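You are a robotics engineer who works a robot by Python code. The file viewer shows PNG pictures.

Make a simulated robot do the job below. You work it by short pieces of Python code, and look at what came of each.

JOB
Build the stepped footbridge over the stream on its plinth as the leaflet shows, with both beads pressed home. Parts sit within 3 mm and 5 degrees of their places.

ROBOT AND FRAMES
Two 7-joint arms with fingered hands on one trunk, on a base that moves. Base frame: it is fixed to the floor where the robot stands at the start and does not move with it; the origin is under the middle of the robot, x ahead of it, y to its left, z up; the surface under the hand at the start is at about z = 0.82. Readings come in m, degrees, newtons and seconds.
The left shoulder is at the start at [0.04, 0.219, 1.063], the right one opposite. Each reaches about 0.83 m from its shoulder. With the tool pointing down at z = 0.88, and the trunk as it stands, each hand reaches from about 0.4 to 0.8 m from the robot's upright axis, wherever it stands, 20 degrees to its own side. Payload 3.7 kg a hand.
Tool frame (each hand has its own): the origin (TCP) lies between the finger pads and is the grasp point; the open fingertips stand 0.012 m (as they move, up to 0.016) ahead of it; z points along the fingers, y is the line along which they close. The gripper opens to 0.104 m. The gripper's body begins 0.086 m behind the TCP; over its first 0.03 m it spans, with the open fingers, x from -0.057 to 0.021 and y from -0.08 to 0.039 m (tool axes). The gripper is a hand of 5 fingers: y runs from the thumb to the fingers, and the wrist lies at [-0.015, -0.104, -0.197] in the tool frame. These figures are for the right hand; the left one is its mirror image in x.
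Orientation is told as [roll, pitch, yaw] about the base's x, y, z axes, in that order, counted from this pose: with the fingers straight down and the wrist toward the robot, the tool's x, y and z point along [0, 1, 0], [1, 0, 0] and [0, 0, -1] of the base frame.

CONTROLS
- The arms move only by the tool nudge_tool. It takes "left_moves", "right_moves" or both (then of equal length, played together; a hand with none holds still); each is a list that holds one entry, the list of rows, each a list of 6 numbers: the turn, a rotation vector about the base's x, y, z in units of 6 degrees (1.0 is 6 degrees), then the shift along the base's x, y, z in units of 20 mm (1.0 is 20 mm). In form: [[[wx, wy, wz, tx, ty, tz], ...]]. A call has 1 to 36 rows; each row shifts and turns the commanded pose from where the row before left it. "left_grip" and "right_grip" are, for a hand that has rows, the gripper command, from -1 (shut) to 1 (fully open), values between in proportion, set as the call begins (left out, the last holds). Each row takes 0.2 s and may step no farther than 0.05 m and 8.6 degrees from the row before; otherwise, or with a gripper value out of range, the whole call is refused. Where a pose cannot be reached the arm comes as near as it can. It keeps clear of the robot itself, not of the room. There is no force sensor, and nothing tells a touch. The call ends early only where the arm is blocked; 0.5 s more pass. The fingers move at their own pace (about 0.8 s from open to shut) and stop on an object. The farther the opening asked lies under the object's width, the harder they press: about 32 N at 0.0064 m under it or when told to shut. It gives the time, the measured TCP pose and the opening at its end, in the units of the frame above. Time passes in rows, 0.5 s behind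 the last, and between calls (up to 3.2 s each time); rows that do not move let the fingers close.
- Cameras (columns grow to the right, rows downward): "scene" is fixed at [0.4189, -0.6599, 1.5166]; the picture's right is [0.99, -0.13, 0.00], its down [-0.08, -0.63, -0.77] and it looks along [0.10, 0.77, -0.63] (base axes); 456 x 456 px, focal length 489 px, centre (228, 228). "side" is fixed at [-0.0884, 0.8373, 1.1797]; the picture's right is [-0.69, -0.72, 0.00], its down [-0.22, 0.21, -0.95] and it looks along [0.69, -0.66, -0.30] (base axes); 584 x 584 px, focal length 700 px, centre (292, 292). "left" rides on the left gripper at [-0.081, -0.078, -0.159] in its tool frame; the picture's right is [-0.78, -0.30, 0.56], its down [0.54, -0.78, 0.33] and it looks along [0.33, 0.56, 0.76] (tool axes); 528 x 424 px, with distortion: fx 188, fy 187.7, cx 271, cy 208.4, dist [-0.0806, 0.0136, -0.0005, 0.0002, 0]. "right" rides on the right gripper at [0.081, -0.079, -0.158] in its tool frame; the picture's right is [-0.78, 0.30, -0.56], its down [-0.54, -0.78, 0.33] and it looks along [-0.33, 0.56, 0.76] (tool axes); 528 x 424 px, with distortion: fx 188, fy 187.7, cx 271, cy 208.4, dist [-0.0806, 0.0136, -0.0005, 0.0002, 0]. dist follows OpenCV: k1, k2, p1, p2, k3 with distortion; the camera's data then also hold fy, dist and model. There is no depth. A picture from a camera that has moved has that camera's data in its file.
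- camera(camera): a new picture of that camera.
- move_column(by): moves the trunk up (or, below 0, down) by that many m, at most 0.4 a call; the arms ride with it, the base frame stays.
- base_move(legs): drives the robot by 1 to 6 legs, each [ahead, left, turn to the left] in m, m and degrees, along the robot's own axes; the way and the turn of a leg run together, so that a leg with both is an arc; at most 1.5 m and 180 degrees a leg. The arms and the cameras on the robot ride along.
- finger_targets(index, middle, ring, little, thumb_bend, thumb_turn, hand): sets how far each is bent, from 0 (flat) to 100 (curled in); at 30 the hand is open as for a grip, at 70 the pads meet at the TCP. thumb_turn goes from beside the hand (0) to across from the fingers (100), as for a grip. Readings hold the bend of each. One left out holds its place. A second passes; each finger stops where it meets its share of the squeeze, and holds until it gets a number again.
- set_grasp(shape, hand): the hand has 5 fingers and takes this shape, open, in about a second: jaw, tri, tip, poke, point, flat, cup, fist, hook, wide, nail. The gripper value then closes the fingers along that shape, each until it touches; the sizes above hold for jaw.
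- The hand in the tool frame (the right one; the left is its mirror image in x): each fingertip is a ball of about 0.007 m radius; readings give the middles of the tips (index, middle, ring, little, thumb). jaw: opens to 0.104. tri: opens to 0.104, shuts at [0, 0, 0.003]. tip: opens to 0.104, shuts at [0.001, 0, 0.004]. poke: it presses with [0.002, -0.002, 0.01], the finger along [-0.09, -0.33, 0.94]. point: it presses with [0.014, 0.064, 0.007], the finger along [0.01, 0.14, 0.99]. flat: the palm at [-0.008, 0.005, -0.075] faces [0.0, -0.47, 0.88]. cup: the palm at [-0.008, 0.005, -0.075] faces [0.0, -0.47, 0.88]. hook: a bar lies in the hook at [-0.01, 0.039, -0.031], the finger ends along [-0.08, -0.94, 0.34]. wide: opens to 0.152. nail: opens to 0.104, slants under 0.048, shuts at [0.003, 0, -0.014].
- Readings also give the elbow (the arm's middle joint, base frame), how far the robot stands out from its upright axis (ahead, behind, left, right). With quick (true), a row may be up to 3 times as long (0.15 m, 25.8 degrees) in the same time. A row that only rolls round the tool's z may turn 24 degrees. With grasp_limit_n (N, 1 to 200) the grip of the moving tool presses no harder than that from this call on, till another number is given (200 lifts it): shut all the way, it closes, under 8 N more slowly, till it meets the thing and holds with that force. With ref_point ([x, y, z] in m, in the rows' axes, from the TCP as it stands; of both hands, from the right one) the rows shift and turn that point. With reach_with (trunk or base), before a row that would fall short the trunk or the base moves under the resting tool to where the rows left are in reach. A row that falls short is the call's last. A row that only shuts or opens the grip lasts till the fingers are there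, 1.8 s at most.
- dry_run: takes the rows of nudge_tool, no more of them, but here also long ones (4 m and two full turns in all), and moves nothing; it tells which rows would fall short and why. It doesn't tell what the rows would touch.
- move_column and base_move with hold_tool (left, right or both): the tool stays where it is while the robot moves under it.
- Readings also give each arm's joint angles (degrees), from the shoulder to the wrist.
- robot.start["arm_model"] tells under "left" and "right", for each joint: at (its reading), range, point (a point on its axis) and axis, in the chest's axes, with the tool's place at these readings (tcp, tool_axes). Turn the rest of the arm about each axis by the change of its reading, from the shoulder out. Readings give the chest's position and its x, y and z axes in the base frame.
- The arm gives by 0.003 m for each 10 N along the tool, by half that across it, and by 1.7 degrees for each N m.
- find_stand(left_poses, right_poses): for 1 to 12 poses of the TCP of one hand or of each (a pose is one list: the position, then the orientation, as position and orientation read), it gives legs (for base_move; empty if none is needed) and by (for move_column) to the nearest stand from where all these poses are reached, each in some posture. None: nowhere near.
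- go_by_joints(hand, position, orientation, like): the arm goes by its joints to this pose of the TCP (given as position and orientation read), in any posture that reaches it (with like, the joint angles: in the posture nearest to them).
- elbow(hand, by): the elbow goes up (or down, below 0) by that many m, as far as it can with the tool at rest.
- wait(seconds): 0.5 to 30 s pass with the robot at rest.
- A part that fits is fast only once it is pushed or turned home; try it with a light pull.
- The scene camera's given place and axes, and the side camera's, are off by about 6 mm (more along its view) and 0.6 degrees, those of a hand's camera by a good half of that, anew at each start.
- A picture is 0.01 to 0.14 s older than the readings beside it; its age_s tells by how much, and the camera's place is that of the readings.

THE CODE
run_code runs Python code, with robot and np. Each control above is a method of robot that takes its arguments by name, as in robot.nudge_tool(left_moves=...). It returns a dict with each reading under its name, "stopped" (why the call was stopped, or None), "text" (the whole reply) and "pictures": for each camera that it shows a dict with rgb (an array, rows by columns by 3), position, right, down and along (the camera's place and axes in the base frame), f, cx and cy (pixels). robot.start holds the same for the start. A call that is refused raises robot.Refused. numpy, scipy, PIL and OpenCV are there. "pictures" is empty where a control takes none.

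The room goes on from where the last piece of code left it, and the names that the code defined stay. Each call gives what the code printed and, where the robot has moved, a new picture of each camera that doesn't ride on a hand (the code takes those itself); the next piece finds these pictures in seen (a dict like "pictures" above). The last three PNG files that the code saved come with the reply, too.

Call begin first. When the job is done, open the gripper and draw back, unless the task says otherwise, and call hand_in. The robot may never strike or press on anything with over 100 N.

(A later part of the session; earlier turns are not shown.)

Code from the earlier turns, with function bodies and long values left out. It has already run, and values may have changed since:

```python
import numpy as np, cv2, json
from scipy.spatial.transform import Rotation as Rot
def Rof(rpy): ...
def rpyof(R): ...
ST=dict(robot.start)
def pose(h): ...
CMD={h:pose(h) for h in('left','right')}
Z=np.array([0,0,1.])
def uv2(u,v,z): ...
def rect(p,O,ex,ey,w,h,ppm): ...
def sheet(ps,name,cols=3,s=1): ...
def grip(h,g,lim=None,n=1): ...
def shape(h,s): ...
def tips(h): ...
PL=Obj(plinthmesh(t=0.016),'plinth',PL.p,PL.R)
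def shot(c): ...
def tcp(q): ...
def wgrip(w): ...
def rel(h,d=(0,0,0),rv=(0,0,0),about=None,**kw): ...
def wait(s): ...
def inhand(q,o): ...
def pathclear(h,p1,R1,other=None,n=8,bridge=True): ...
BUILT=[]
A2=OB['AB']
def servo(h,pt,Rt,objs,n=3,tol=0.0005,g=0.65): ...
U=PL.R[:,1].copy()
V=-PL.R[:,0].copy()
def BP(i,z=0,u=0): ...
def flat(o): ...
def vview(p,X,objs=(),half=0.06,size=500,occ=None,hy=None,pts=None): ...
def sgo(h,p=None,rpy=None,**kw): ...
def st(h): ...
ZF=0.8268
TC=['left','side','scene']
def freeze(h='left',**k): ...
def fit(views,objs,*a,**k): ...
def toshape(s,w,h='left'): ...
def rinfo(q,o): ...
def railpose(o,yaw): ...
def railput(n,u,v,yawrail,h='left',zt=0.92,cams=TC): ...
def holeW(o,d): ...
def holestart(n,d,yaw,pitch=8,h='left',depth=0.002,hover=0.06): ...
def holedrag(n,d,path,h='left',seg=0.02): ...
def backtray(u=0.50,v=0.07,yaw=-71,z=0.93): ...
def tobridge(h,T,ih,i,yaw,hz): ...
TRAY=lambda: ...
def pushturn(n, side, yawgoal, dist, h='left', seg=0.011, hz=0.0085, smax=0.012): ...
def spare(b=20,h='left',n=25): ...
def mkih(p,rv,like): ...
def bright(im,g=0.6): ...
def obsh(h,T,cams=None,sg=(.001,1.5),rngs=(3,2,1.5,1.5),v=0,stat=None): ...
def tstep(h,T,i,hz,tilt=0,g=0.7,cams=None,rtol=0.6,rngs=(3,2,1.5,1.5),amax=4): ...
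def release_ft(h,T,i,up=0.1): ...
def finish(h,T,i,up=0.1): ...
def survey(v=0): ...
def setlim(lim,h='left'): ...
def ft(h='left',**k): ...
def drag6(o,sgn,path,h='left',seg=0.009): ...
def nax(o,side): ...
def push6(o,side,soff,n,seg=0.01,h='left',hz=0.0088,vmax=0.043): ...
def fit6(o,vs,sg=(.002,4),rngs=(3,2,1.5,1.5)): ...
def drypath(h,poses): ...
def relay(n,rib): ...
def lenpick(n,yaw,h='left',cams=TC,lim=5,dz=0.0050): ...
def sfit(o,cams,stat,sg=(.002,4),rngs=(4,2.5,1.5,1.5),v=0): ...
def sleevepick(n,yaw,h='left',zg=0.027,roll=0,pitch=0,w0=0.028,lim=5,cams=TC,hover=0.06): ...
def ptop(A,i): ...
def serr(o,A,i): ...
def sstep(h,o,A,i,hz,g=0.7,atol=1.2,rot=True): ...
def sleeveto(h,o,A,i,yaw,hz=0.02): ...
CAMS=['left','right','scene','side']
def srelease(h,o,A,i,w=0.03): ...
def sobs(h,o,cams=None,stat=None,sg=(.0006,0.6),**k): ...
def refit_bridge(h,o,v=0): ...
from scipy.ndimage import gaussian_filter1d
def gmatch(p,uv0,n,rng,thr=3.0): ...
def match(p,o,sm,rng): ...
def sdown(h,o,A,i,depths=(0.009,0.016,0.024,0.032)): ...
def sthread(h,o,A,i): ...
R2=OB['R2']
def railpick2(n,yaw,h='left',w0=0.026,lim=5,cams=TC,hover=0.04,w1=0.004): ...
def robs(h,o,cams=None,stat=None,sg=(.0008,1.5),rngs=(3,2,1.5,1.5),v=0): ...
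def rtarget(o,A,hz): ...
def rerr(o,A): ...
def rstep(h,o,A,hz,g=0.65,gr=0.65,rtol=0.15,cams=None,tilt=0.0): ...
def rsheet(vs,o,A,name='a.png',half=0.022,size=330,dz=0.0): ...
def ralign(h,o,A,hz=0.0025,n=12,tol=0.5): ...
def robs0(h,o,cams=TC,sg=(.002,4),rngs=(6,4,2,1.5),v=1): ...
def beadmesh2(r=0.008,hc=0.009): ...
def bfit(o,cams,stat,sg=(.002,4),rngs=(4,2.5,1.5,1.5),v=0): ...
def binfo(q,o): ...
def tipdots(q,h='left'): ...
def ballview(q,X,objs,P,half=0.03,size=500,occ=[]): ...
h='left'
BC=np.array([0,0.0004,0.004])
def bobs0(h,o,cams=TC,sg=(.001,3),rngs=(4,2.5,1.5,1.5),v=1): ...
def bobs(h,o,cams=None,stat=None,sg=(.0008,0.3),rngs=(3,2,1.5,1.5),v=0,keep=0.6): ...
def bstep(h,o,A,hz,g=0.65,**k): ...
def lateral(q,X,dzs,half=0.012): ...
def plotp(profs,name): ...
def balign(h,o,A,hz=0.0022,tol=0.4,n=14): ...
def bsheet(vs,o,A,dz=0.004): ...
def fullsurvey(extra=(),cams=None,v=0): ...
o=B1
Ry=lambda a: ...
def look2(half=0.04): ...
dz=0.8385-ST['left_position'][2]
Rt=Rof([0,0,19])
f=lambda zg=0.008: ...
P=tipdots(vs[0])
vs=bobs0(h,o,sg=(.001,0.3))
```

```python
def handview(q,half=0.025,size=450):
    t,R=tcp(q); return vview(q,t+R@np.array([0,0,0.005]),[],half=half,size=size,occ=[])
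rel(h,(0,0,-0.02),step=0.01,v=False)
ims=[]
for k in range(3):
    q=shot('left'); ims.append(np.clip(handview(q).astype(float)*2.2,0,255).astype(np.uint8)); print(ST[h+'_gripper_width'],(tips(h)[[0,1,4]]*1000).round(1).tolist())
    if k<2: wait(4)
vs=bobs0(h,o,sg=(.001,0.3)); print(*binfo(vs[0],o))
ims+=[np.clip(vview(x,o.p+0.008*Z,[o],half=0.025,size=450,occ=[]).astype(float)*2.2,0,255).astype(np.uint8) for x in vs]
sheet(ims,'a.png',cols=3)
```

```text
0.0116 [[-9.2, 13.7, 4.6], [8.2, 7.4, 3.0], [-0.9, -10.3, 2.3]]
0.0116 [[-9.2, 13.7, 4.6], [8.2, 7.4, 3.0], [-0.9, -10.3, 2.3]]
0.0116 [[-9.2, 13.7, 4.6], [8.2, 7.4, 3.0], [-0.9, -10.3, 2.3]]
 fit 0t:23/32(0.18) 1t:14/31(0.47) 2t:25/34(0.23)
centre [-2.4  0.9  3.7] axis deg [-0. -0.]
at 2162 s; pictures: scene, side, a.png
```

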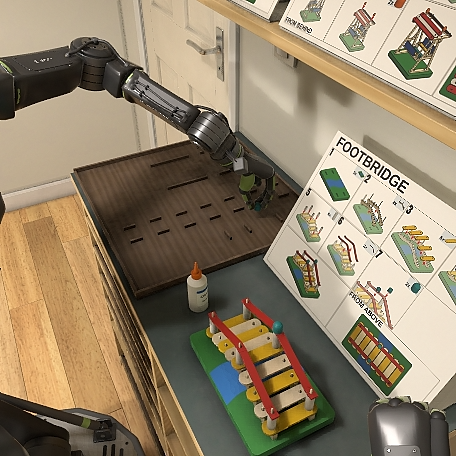

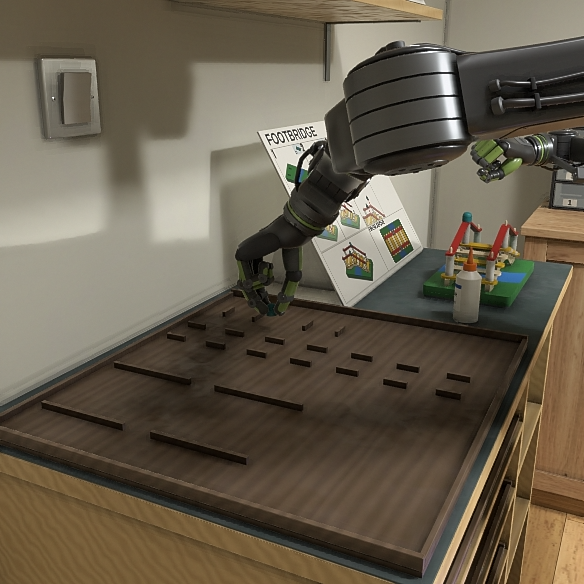

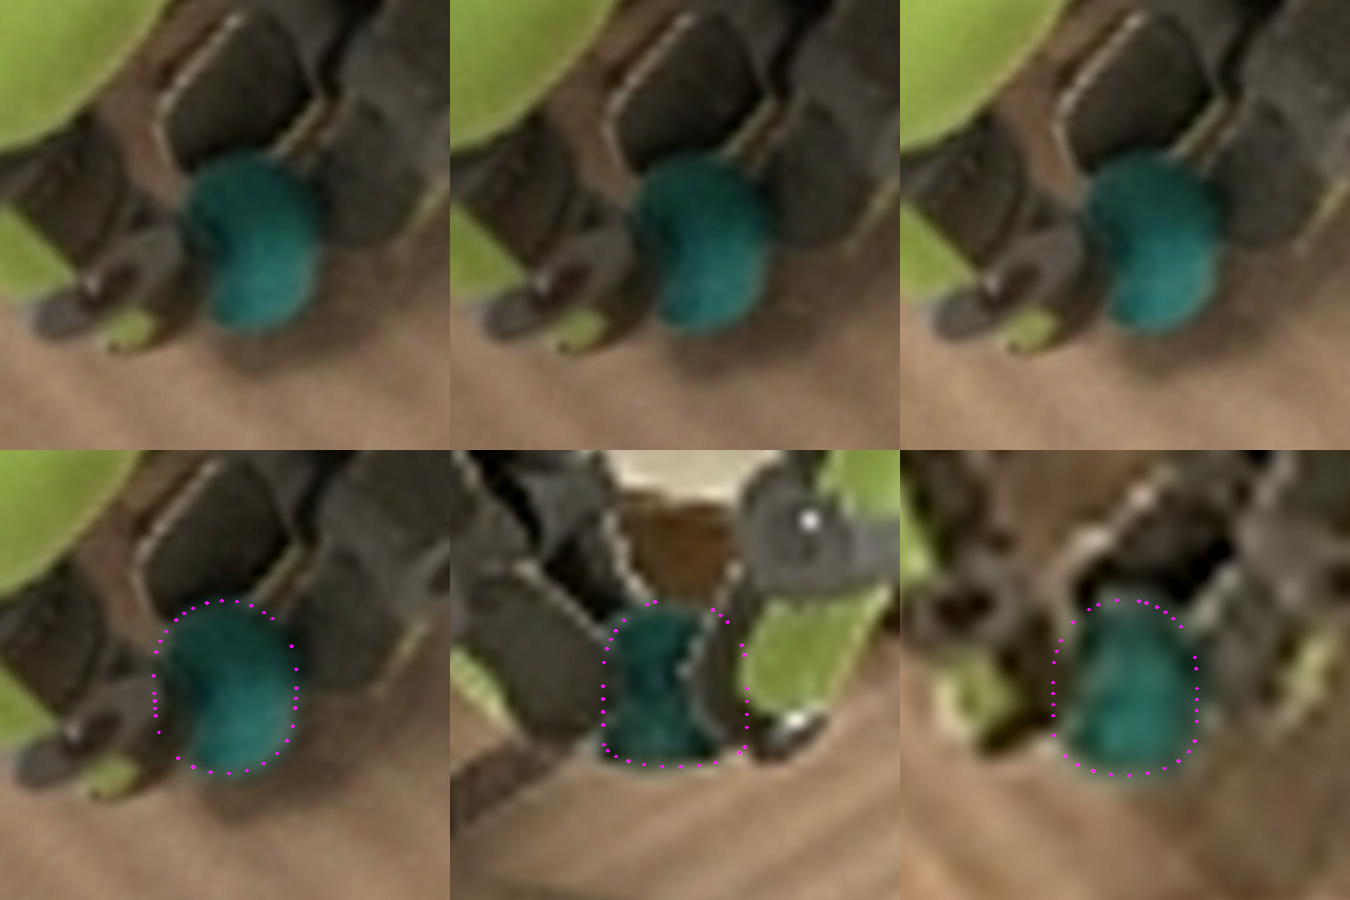

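```python
Rh0=Rof([0,0,19]); o.ih=(np.array([-0.0021,0.0014,0.0043+0.0085]),Rh0.T@np.eye(3))
p,R=CMD[h]; sgo(h,np.r_[p[:2],0.90],Rh0,step=0.015); sgo(h,uv2(0.49,0.01,0.93),Rh0,step=0.02); sgo(h,uv2(0.48,-0.02,0.99),Rh0,step=0.02)
ph=ptop(A2,0)+0.02*Z-Rh0@o.ih[0]; w=np.r_[ph[:2],0.99]; w1=uv2(0.45,-0.28,0.99); print(pathclear(h,w1,Rh0))
sgo(h,w1,Rh0,step=0.02); sgo(h,w,Rh0,step=0.02); st(h)
vs=bobs(h,o,keep=0.3); print(serr(o,A2,0).round(2),(o.last*1000).round(2))
vs,e=bstep(h,o,A2,0.015); vs,e=bstep(h,o,A2,0.008)
print(ST[h+'_gripper_width'],(tips(h)[[0,1,4]]*1000).round(1).tolist())
bsheet(vs,o,A2,dz=0.008)
```

```text
(np.float64(0.030000000000000054), 'bridge')
left [ 0.492 -0.217  0.992] elbow [0.3845, 0.0599, 1.1853] q [88.5, -7.2, -88.7, 86.6, 53.7, -104.6, 107.6] clear (np.float64(0.11), 'shelf')
[ 4.93 -7.31 42.94  0.74 -0.35] [-2.34  1.58 12.52]
h15.0 [0.58, 2.08, 15.53, 0.81, -0.05] ih [-2.19  1.38 12.61] last [-2.08  1.17 12.61]
h8.0 [-1.2, -0.82, 7.55, 0.87, -0.26] ih [-2.22  1.2  12.48] last [-2.27  0.92 12.29]
0.0115 [[-9.2, 13.7, 4.6], [8.2, 7.4, 3.0], [-0.9, -10.3, 2.3]]
at 2174 s; pictures: scene, side, a.png
```

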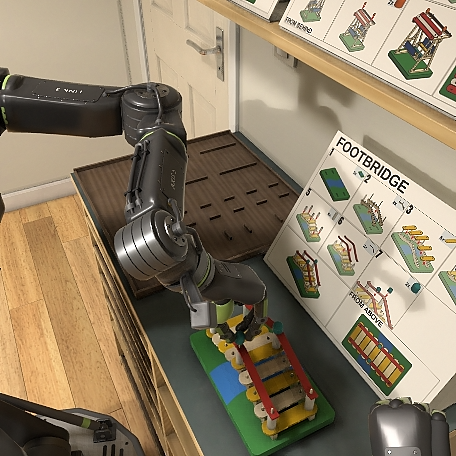

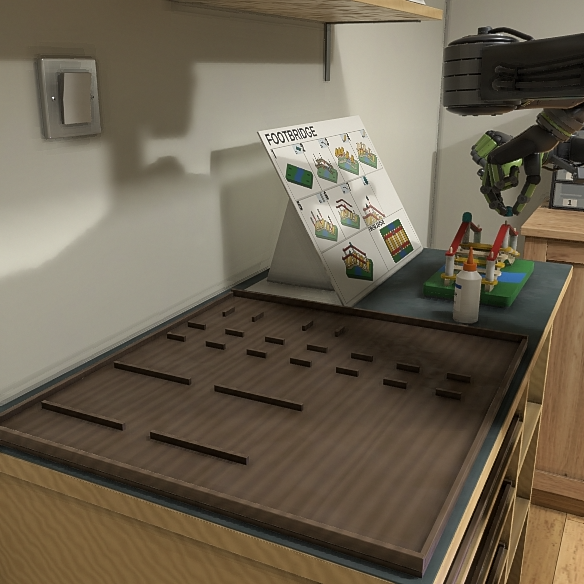

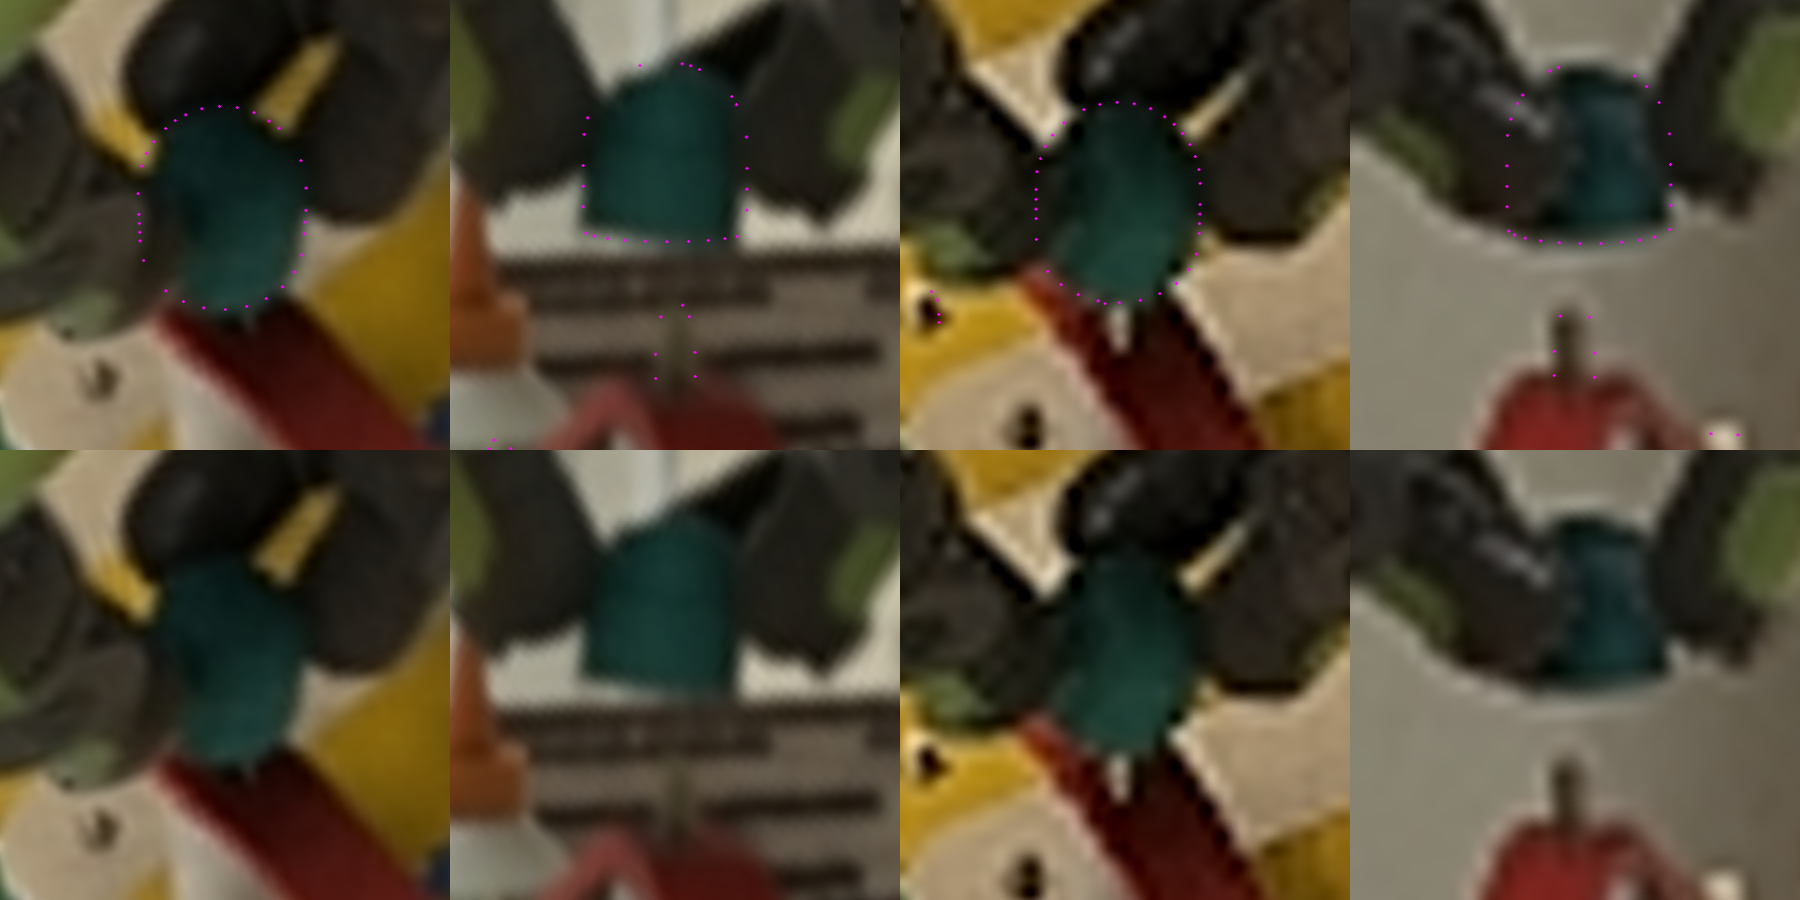

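```python
vs,e=bstep(h,o,A2,0.013)
def footslope(q,X,w=0.0055):
    d=X-q['position']; d/=np.linalg.norm(d); ex=np.cross(d,Z); ex/=np.linalg.norm(ex)
    im=rect(q,X-0.009*ex+0.005*Z,ex,-Z,0.018,0.010,10000).astype(np.float32).mean(2)
    xs=np.arange(int(90-w*1e4),int(90+w*1e4)+1,5); ys=[]
    for x in xs:
        g=gaussian_filter1d(im[:,x],4,order=1); j=np.argmax(g[15:85])+15; ys.append(j)
    c=np.polyfit((xs-90)/10,(50-np.array(ys))/10,2); return np.degrees(np.arctan(c[1])).round(1),c.round(2),(ex@U).round(2),(ex@V).round(2)
for k in range(3):
    q=shot('right'); fit([q],[PL]+BUILT,occ=[o]); print(footslope(q,o.p))
p0,R0=o.p.copy(),o.R.copy()
for k in range(2):
    v2=[dict(q) for q in vs]; fit(v2,[o,PL]+BUILT,{o:[.001]*3+[5,5,.001]},rngs=(2,1.5,1.5),v=0); print(serr(o,A2,0).round(2))
sheet([vview(q,o.p+0.006*Z,[o],half=0.018,size=450) for q in vs[:4]]+[np.clip(vview(q,o.p+0.006*Z,[],half=0.018,size=450).astype(float)*1.6,0,255) for q in vs[:4]],'a.png',cols=4)
pF,RF=o.p.copy(),o.R.copy(); o.p,o.R=p0,R0
```

```text
h13.0 [0.76, -0.7, 12.29, 0.84, -0.1] ih [-2.25  1.18 12.5 ] last [-2.3   1.15 12.53]
 fit 0p:99/177(0.10) 0w:16/40(0.22) 0w:26/54(0.22) 0y:72/73(0.06) 0y:7/8(0.32) 0y:5/5(0.36) 0y:66/73(0.17) 0y:37/52(0.26) 0w:9/9(0.25) 0w:36/37(0.16) 0w:43/45(0.10) 0w:18/26(0.28) 0w:9/24(0.05) 0w:12/24(0.11) 0w:15/16(0.07) 0w:29/32(0.22) 0w:24/37(0.26) 0r:107/159(0.38) 0r:129/151(0.29) 0t:17/21(0.28)
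(np.float64(-4.0), array([ 0.01, -0.07, -1.  ]), np.float64(0.97), np.float64(-0.24))
 fit 0p:93/177(0.10) 0w:17/40(0.23) 0w:25/54(0.22) 0y:72/73(0.05) 0y:7/8(0.30) 0y:5/5(0.39) 0y:66/73(0.18) 0y:37/52(0.25) 0w:9/9(0.25) 0w:36/37(0.17) 0w:41/45(0.08) 0w:19/26(0.28) 0w:9/24(0.07) 0w:12/24(0.15) 0w:15/16(0.08) 0w:29/32(0.22) 0w:25/37(0.23) 0r:108/159(0.38) 0r:128/151(0.31) 0t:16/21(0.26)
(np.float64(-3.8), array([ 0.01, -0.07, -1.03]), np.float64(0.97), np.float64(-0.24))
 fit 0p:91/177(0.11) 0w:17/40(0.24) 0w:26/54(0.22) 0y:72/73(0.05) 0y:7/8(0.32) 0y:5/5(0.43) 0y:67/73(0.18) 0y:35/52(0.24) 0w:9/9(0.20) 0w:36/37(0.15) 0w:42/45(0.10) 0w:19/26(0.27) 0w:9/24(0.06) 0w:12/24(0.14) 0w:15/16(0.07) 0w:29/32(0.22) 0w:24/37(0.23) 0r:107/159(0.40) 0r:128/151(0.29) 0t:17/21(0.29)
(np.float64(-3.9), array([ 0.01, -0.07, -1.03]), np.float64(0.97), np.float64(-0.24))
[ 0.42 -0.39 12.1   5.44 -3.23]
[ 0.46 -0.31 12.05  6.25 -3.41]
at 2174 s; pictures: scene, side, a.png
```

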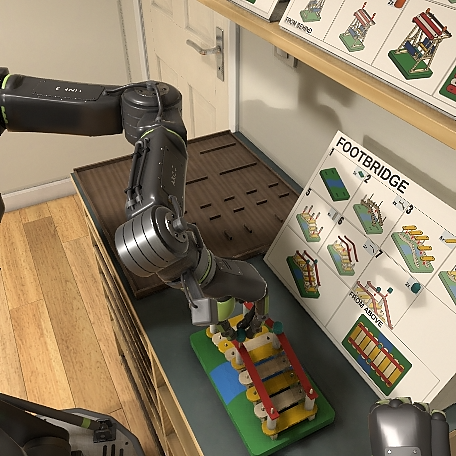

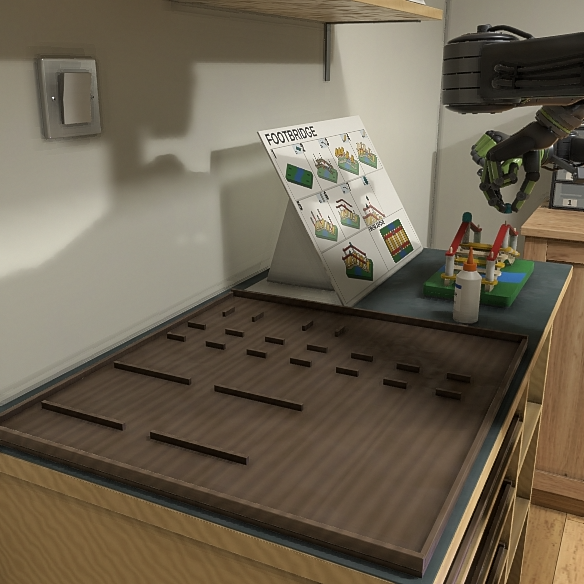

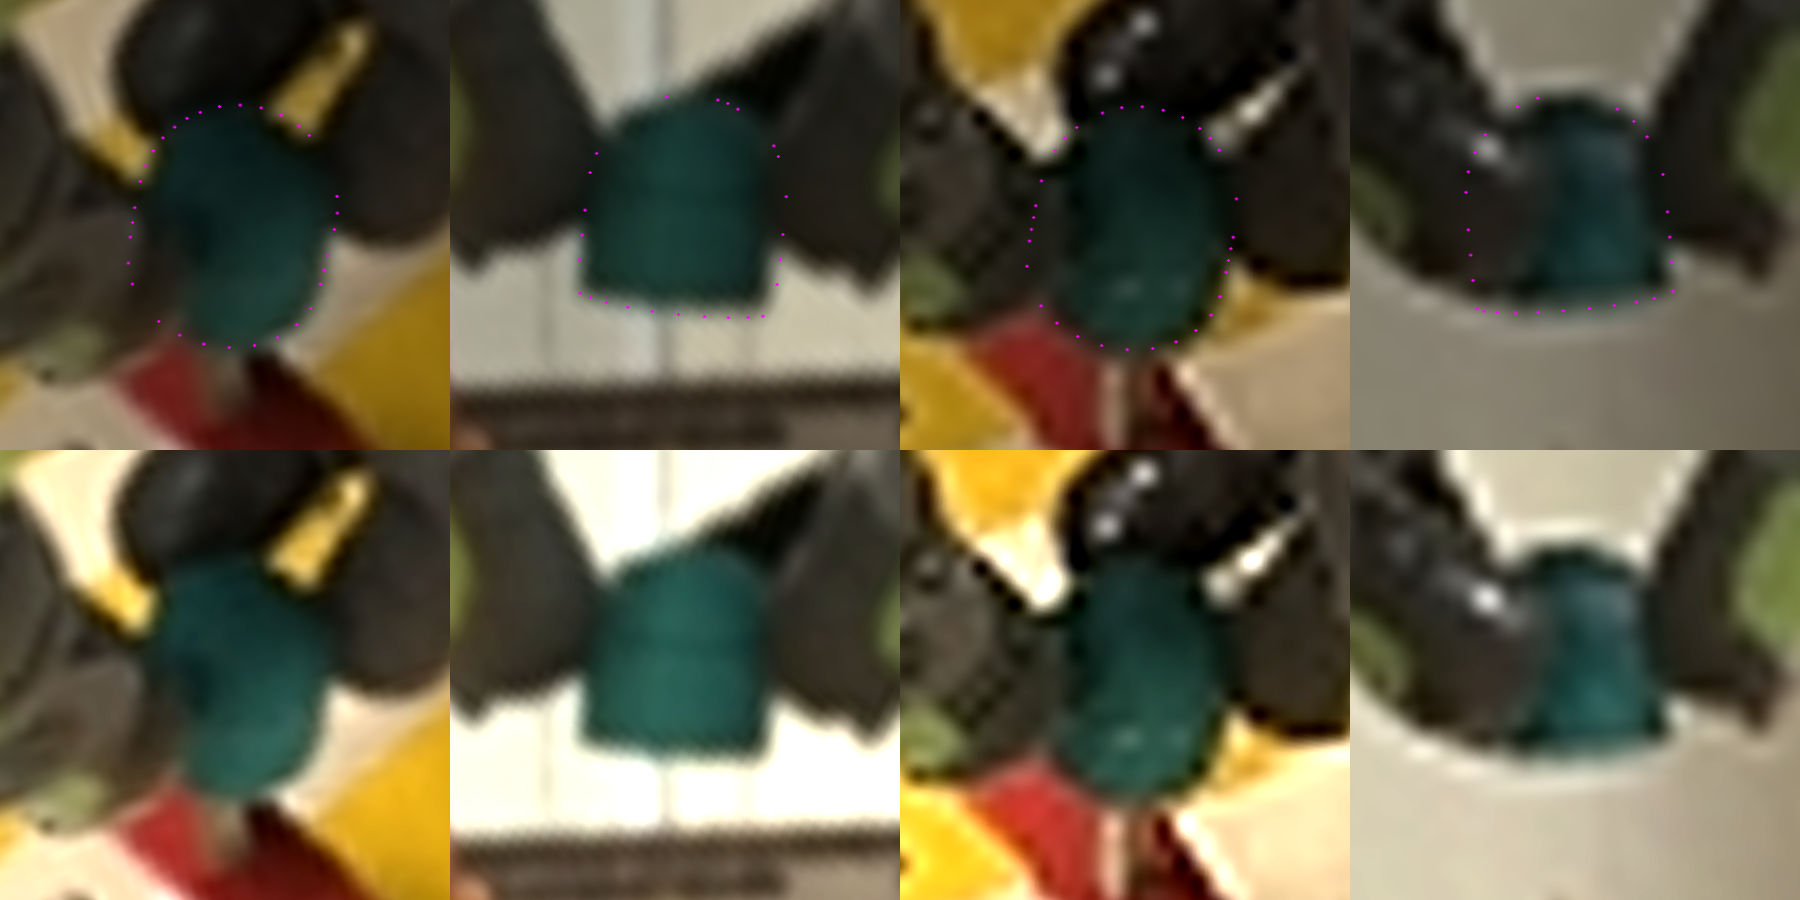

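```python
ax=Z+np.radians(4.0)*U+np.radians(-1.5)*V; ax/=np.linalg.norm(ax)
c0=o.W([0,0,0.0085]); o.R=Rot.from_rotvec(np.cross(Z,ax)).as_matrix(); o.p=c0-0.0085*ax
v2=[dict(q) for q in vs]; fit(v2,[o,PL]+BUILT,{o:[.001]*3+[.1,.1,.001]},rngs=(2,1.5,1.5),v=0); o.ih=inhand(v2[0],o); print(serr(o,A2,0).round(2),o.ih[0]*1000)
rv=np.degrees(np.cross(o.R[:,2],A2.R[:,2])); print(rv)
rel(h,(0,0,0),rv,about=o.p,v=False,astep=2)
vs=bobs(h,o); print(serr(o,A2,0).round(2),(o.last*1000).round(2)); print(footslope(vs[1],o.p))
vs,e=bstep(h,o,A2,0.011); print(footslope(vs[1],o.p))
bsheet(vs,o,A2,dz=0.008)
```

```text
[ 0.5  -0.59 12.12  4.46 -1.47] [-2.1266  0.9247 12.6681]
[ 0.0804 -4.6901 -0.0144]
[  7.11  -4.7   26.91 -38.63  41.91] [-1.68  0.94 13.44]
(np.float64(20.8), array([-0.16,  0.38,  3.23]), np.float64(0.91), np.float64(0.41))
h11.0 [-2.91, -3.68, 11.01, -38.64, 41.9] ih [-2.21  0.89 12.39] last [-2.61  0.84 11.51]
(np.float64(21.1), array([-0.13,  0.39,  1.92]), np.float64(0.89), np.float64(0.45))
at 2176 s; pictures: scene, side, a.png
```

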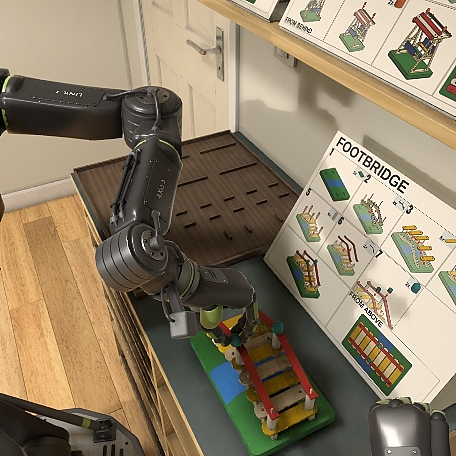

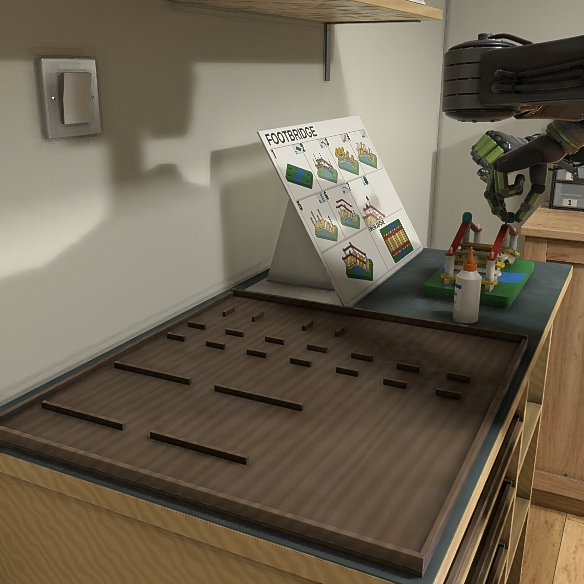

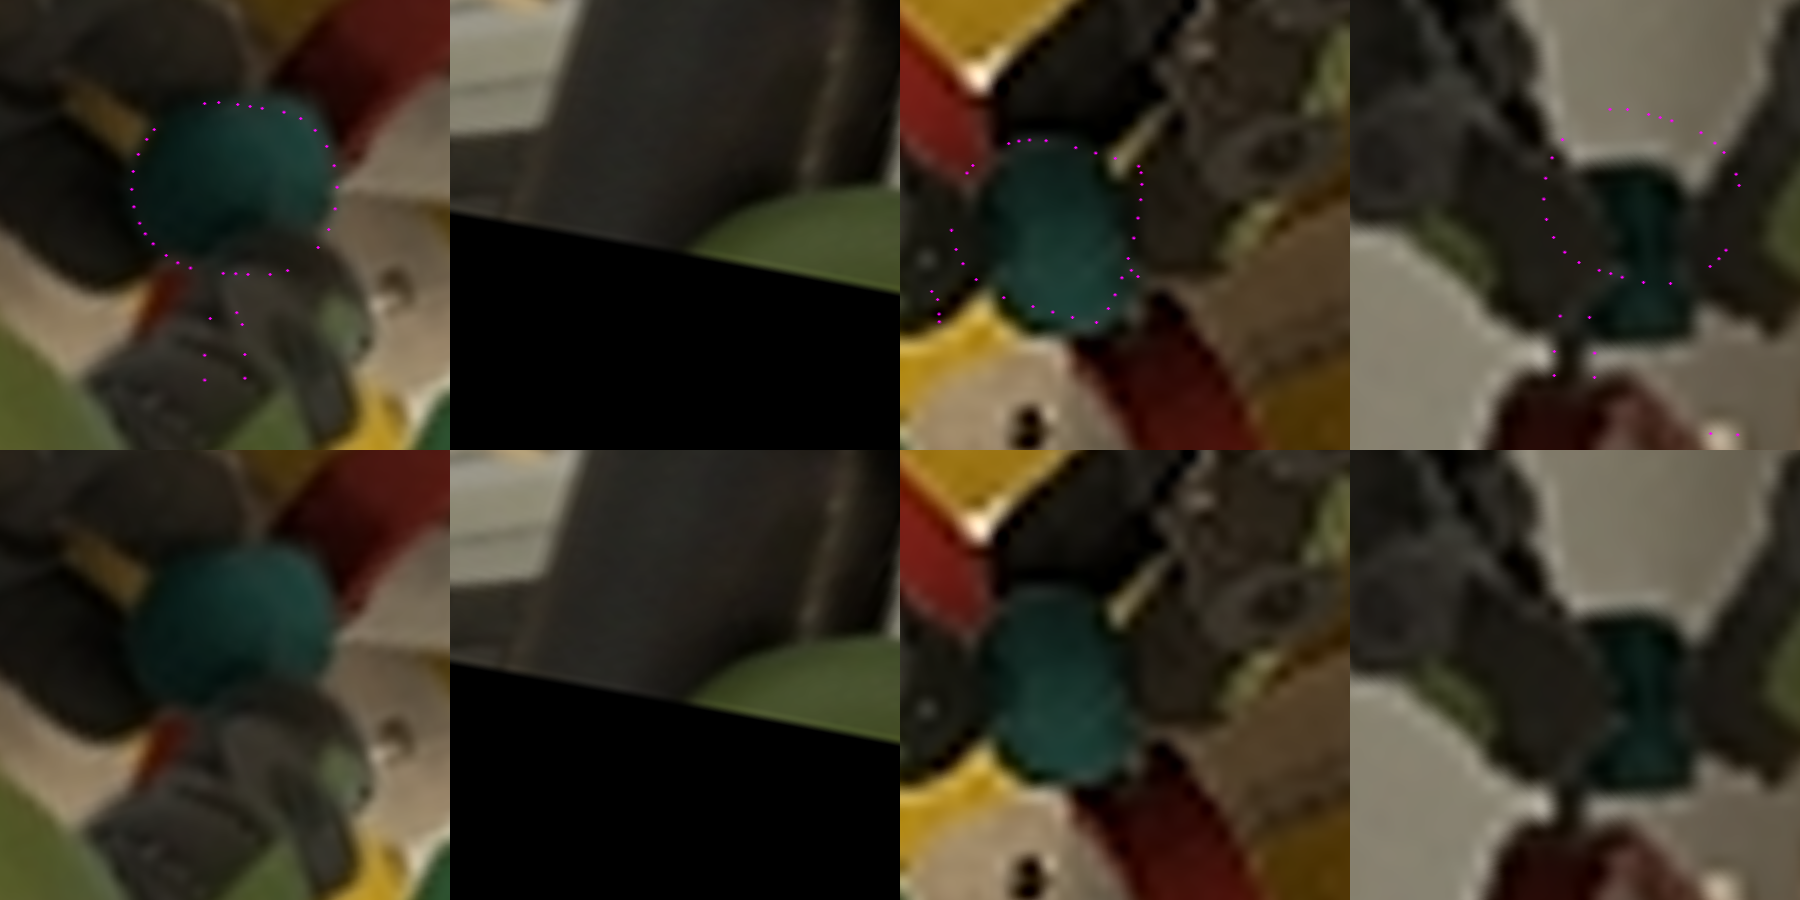

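```python
import types
def gnames(fn):
    out=set(); st_=[fn.__code__]
    while st_:
        c=st_.pop(); out|=set(c.co_names); st_+=[k for k in c.co_consts if isinstance(k,types.CodeType)]
    return out
G=globals(); mine={'p0','R0','pF','RF','ax','c0','v2','rv','P','t','R','f','w','d','q','e','tgt','Ry','T14','T26','BC','BV','TPC','w1','w2','ph','Rh','Rh0','RR','pt','Rt','p','vs','vs0','sv','ims','im','dz','allv','vv','way','c','k','n','A','i','o','h','ok','y','B','x','pA','profs','ex','pr'}
for nme,fn in list(G.items()):
    if isinstance(fn,types.FunctionType) and fn.__globals__ is G:
        u=gnames(fn)&mine-{'p','R','c','x','y'}
        if u: print(nme,u)
R0=np.array([[0.,1,0],[1,0,0],[0,0,-1]])
print(np.degrees(Rot.from_matrix(pose('left')[1]@CMD['left'][1].T).as_rotvec()),np.degrees(Rot.from_matrix(pose('right')[1]@CMD['right'][1].T).as_rotvec()))
print(ST['left_position'],ST['left_orientation'],CMD[h][0],ST[h+'_gripper_width'],(tips(h)[[0,1,4]]*1000).round(1).tolist())
vs=[shot(c) for c in CAMS]
sheet([np.clip(vview(q,ptop(A2,0),[A2,R2],half=0.03,size=450).astype(float)*1.5,0,255) for q in vs[:4]]+[vview(q,BP(0,0.05),[],half=0.13,size=450) for q in vs[:4]],'a.png',cols=4)
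```

```text
Rof {'R0'}
rpyof {'R0'}
f {'o', 'BC', 'Rt'}
meas {'pt'}
viewpose {'P'}
findview {'P'}
aim {'P'}
ihl {'R0'}
mkih {'R0'}
look2 {'o', 'h'}
[ 0.3133  0.172  -0.0149] [-0.1284 -0.0636 -0.278 ]
[0.4771, -0.2085, 0.9485] [-1.1, -4.4, 19.0] [ 0.4717 -0.2063  0.9438] 0.0114 [[-9.2, 13.7, 4.6], [8.2, 7.4, 3.0], [-0.9, -10.3, 2.3]]
at 2176 s; pictures: a.png
```

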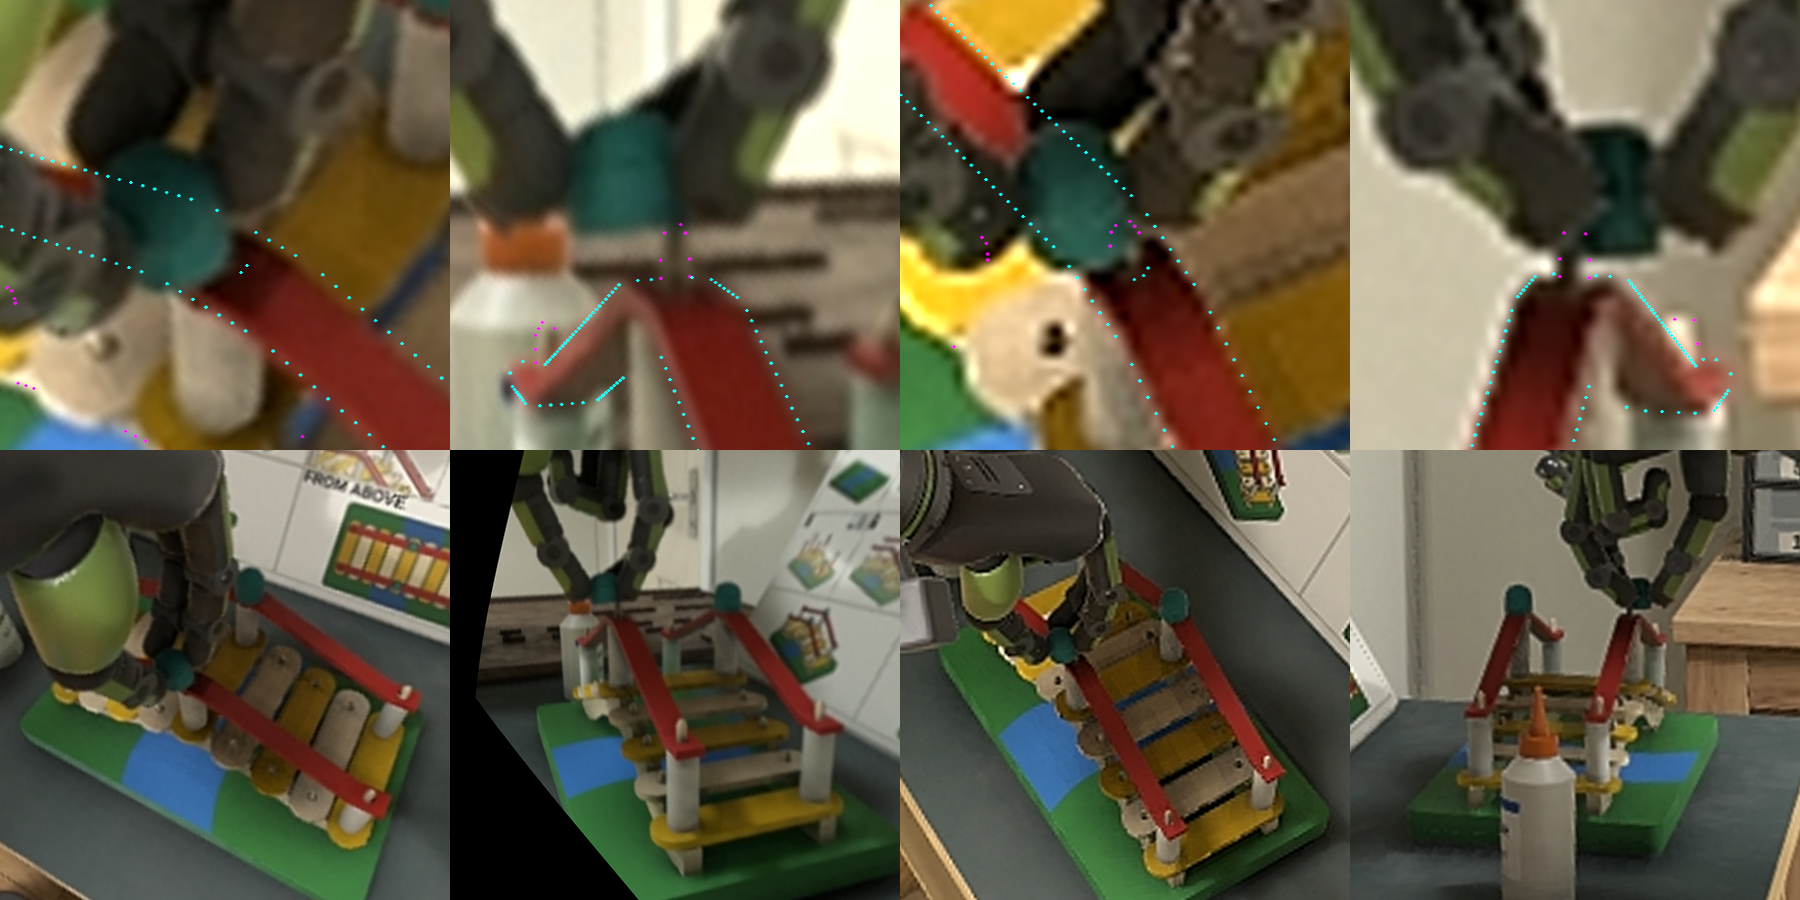

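```python
rel(h,(0,0,0.013),step=0.005,v=False)
o.ih=(np.array([-0.00213,0.00092,0.01267]),o.ih[1])
vs=bobs(h,o); print(serr(o,A2,0).round(2),(o.last*1000).round(2)); print(footslope(vs[1],o.p))
vs,e=bstep(h,o,A2,0.012); print(footslope(vs[1],o.p))
vs,e=bstep(h,o,A2,0.011); print(footslope(vs[1],o.p))
bsheet(vs,o,A2,dz=0.008)
```

```text
[-5.45  4.07  9.79 -0.08 -0.17] [-2.66  1.07 12.13]
(np.float64(6.1), array([-0.  ,  0.11,  0.98]), np.float64(0.98), np.float64(-0.22))
h12.0 [-0.34, 0.28, 12.67, -0.18, -0.2] ih [-2.51  1.05 12.22] last [-2.76  1.16 11.88]
(np.float64(6.1), array([0.01, 0.11, 0.53]), np.float64(0.97), np.float64(-0.24))
h11.0 [-0.55, -0.09, 12.41, -0.18, -0.13] ih [-2.6   1.2  12.14] last [-2.74  1.42 12.02]
(np.float64(6.2), array([0.  , 0.11, 0.57]), np.float64(0.97), np.float64(-0.24))
at 2178 s; pictures: scene, side, a.png
```

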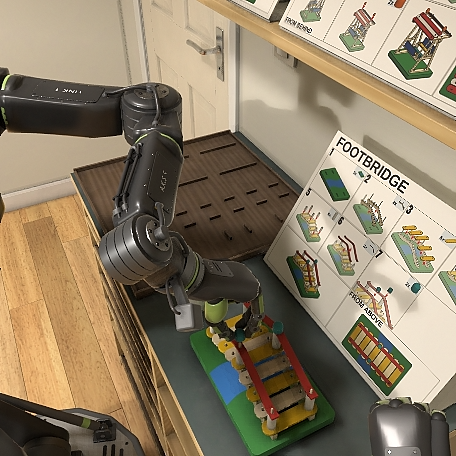

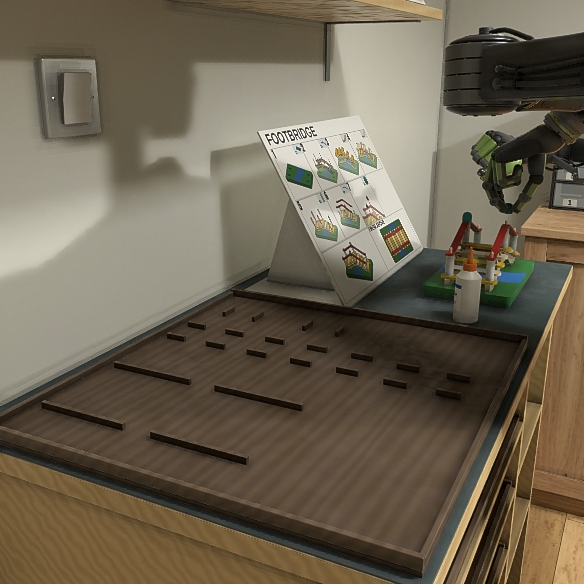

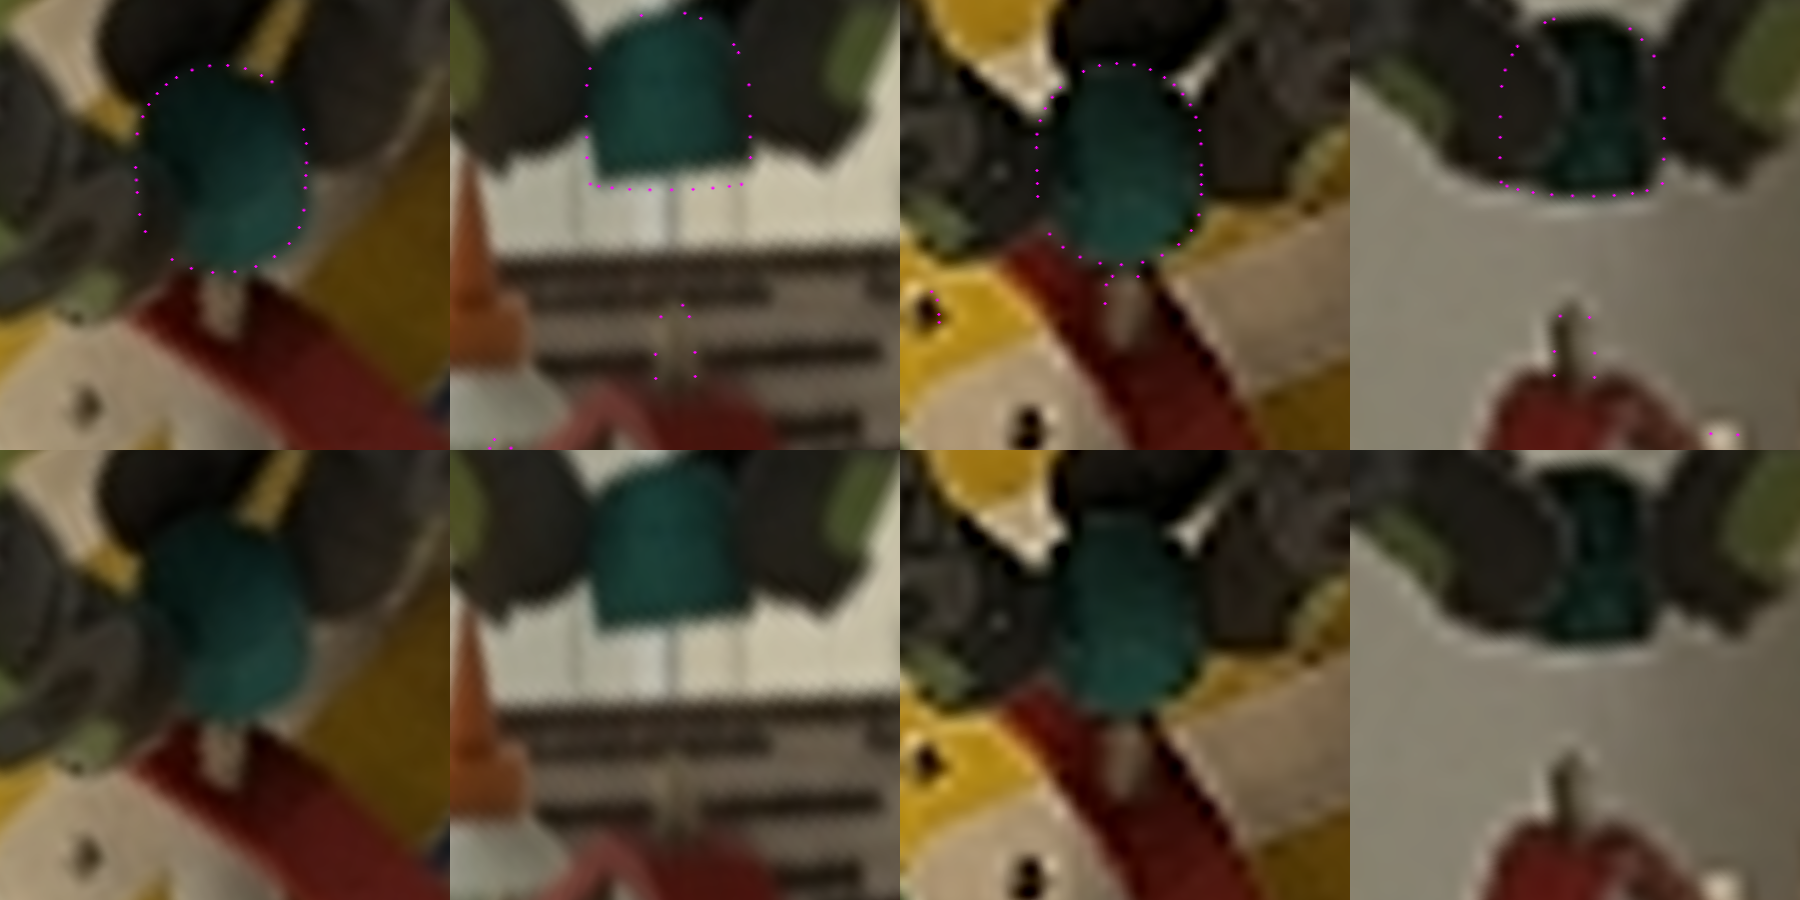

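```python
def settilt(o,tu,tv):
    a=Z+np.radians(tu)*U+np.radians(tv)*V; a/=np.linalg.norm(a); cc=o.W([0,0,0.0085]); o.R=Rot.from_rotvec(np.cross(Z,a)).as_matrix(); o.p=cc-0.0085*a
pS,RS=o.p.copy(),o.R.copy()
for tu,tv in ((-6,0),(-4.8,6.3),(-4,10)):
    o.p,o.R=pS.copy(),RS.copy(); settilt(o,tu,tv)
    for k in range(2):
        v2=[dict(q) for q in vs]; fit(v2,[o,PL]+BUILT,{o:[.001]*3+[5,5,.001]},rngs=(2,1.5,1.5),v=0)
    print(tu,tv,serr(o,A2,0).round(2))
dcam=o.p-vs[1]['position']; print('elev',np.degrees(np.arcsin(-dcam[2]/np.linalg.norm(dcam))))
ims=[]
for tu,tv in ((-6.3,0),(-5.3,4),(-4.3,8)):
    o.p,o.R=pS.copy(),RS.copy(); settilt(o,tu,tv)
    v2=[dict(q) for q in vs]; fit(v2,[o,PL]+BUILT,{o:[.001]*3+[.1,.1,.001]},rngs=(2,1.5,1.5),v=0); print(serr(o,A2,0).round(2))
    ims+=[np.clip(vview(q,pS+0.007*Z,[o],half=0.015,size=400).astype(float)*1.5,0,255) for q in v2[:4]]
sheet(ims,'a.png',cols=4); o.p,o.R=pS.copy(),RS.copy()
```

```text
-6 0 [ 0.07 -0.98 12.74 -2.91  7.64]
-4.8 6.3 [ 0.18 -0.35 12.47 -5.32  3.34]
-4 10 [-0.25 -1.01 12.54 -1.28  9.86]
elev 6.2457826037946225
[ 0.37 -0.16 12.51 -5.78  0.03]
[-0.01 -0.7  13.11 -4.78  4.  ]
[ 0.05 -0.95 12.76 -3.76  7.9 ]
at 2178 s; pictures: a.png
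```

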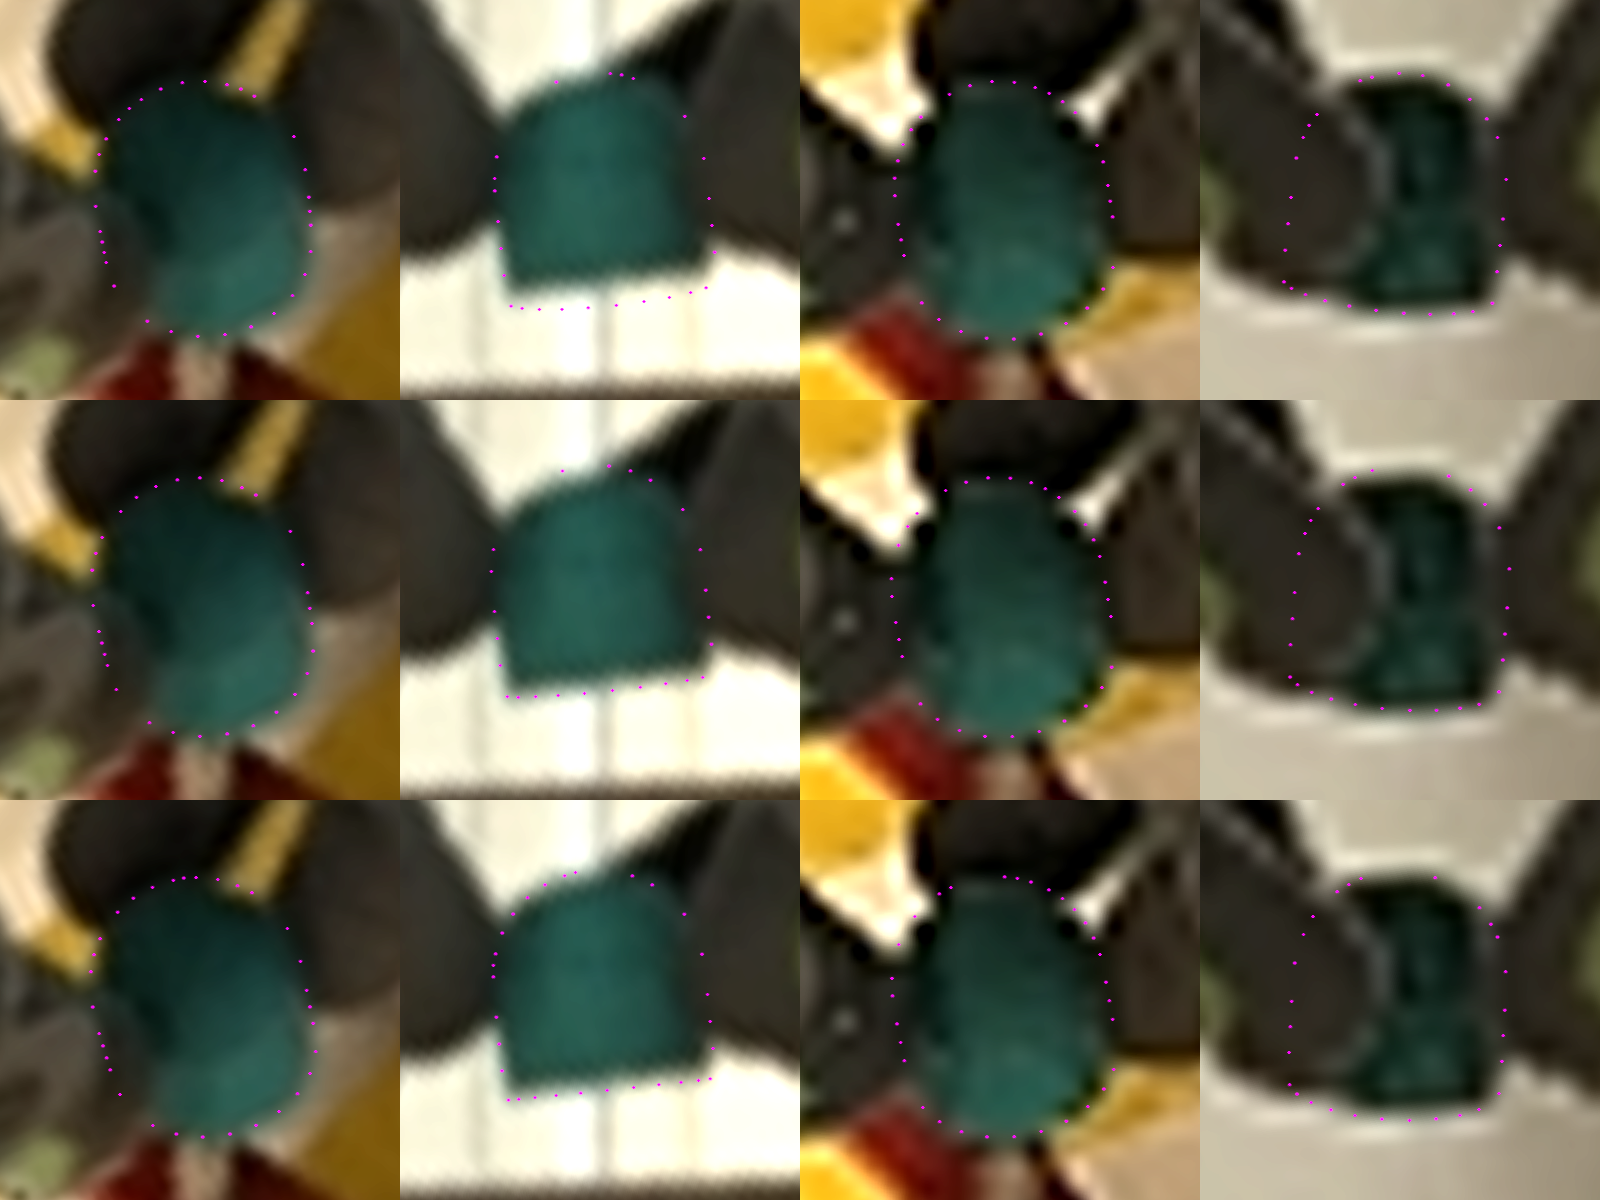

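```python
settilt(o,-5.2,5.3)
v2=[dict(q) for q in vs]; fit(v2,[o,PL]+BUILT,{o:[.001]*3+[.1,.1,.001]},rngs=(2,1.5,1.5),v=0); o.ih=inhand(v2[0],o); print(serr(o,A2,0).round(2),o.ih[0]*1000)
rv=np.degrees(np.cross(o.R[:,2],A2.R[:,2])); Rn=Rot.from_rotvec(np.radians(rv)).as_matrix()@CMD[h][1]; print(rv,rpyof(Rn))
tx=drypath(h,[(CMD[h][0],Rn),(CMD[h][0]-0.03*Z,Rn)]); print(tx)
if 'every row' in tx:
    rel(h,(0,0,0),rv,about=o.p,v=False,astep=2); st(h)
    vs=bobs(h,o); print(serr(o,A2,0).round(2),(o.last*1000).round(2)); print(footslope(vs[1],o.p))
    if abs(serr(o,A2,0)[2]-12)<4:
        vs,e=bstep(h,o,A2,0.011); print(footslope(vs[1],o.p))
bsheet(vs,o,A2,dz=0.008)
```

```text
[ 0.1  -0.64 12.72 -4.67  5.28] [-3.1278  1.805  11.8857]
[3.443  6.15   0.0457] [ 3.8038  0.2397 18.8941]
every row is in reach
left [ 0.487 -0.213  0.961] elbow [0.3834, 0.0509, 1.1743] q [86.7, -8.5, -92.2, 84.9, 53.7, -104.3, 107.3] clear (np.float64(0.12), 'shelf')
[ 1.53 -0.4  12.09 -0.07 -0.04] [-3.26  1.63 11.73]
(np.float64(0.8), array([ 0.01,  0.01, -0.46]), np.float64(0.97), np.float64(-0.24))
h11.0 [-0.1, -0.01, 10.86, 0.06, 0.11] ih [-3.15  1.78 11.85] last [-3.11  1.84 11.9 ]
(np.float64(0.9), array([ 0.01,  0.02, -0.25]), np.float64(0.97), np.float64(-0.24))
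at 2180 s; pictures: scene, side, a.png
```

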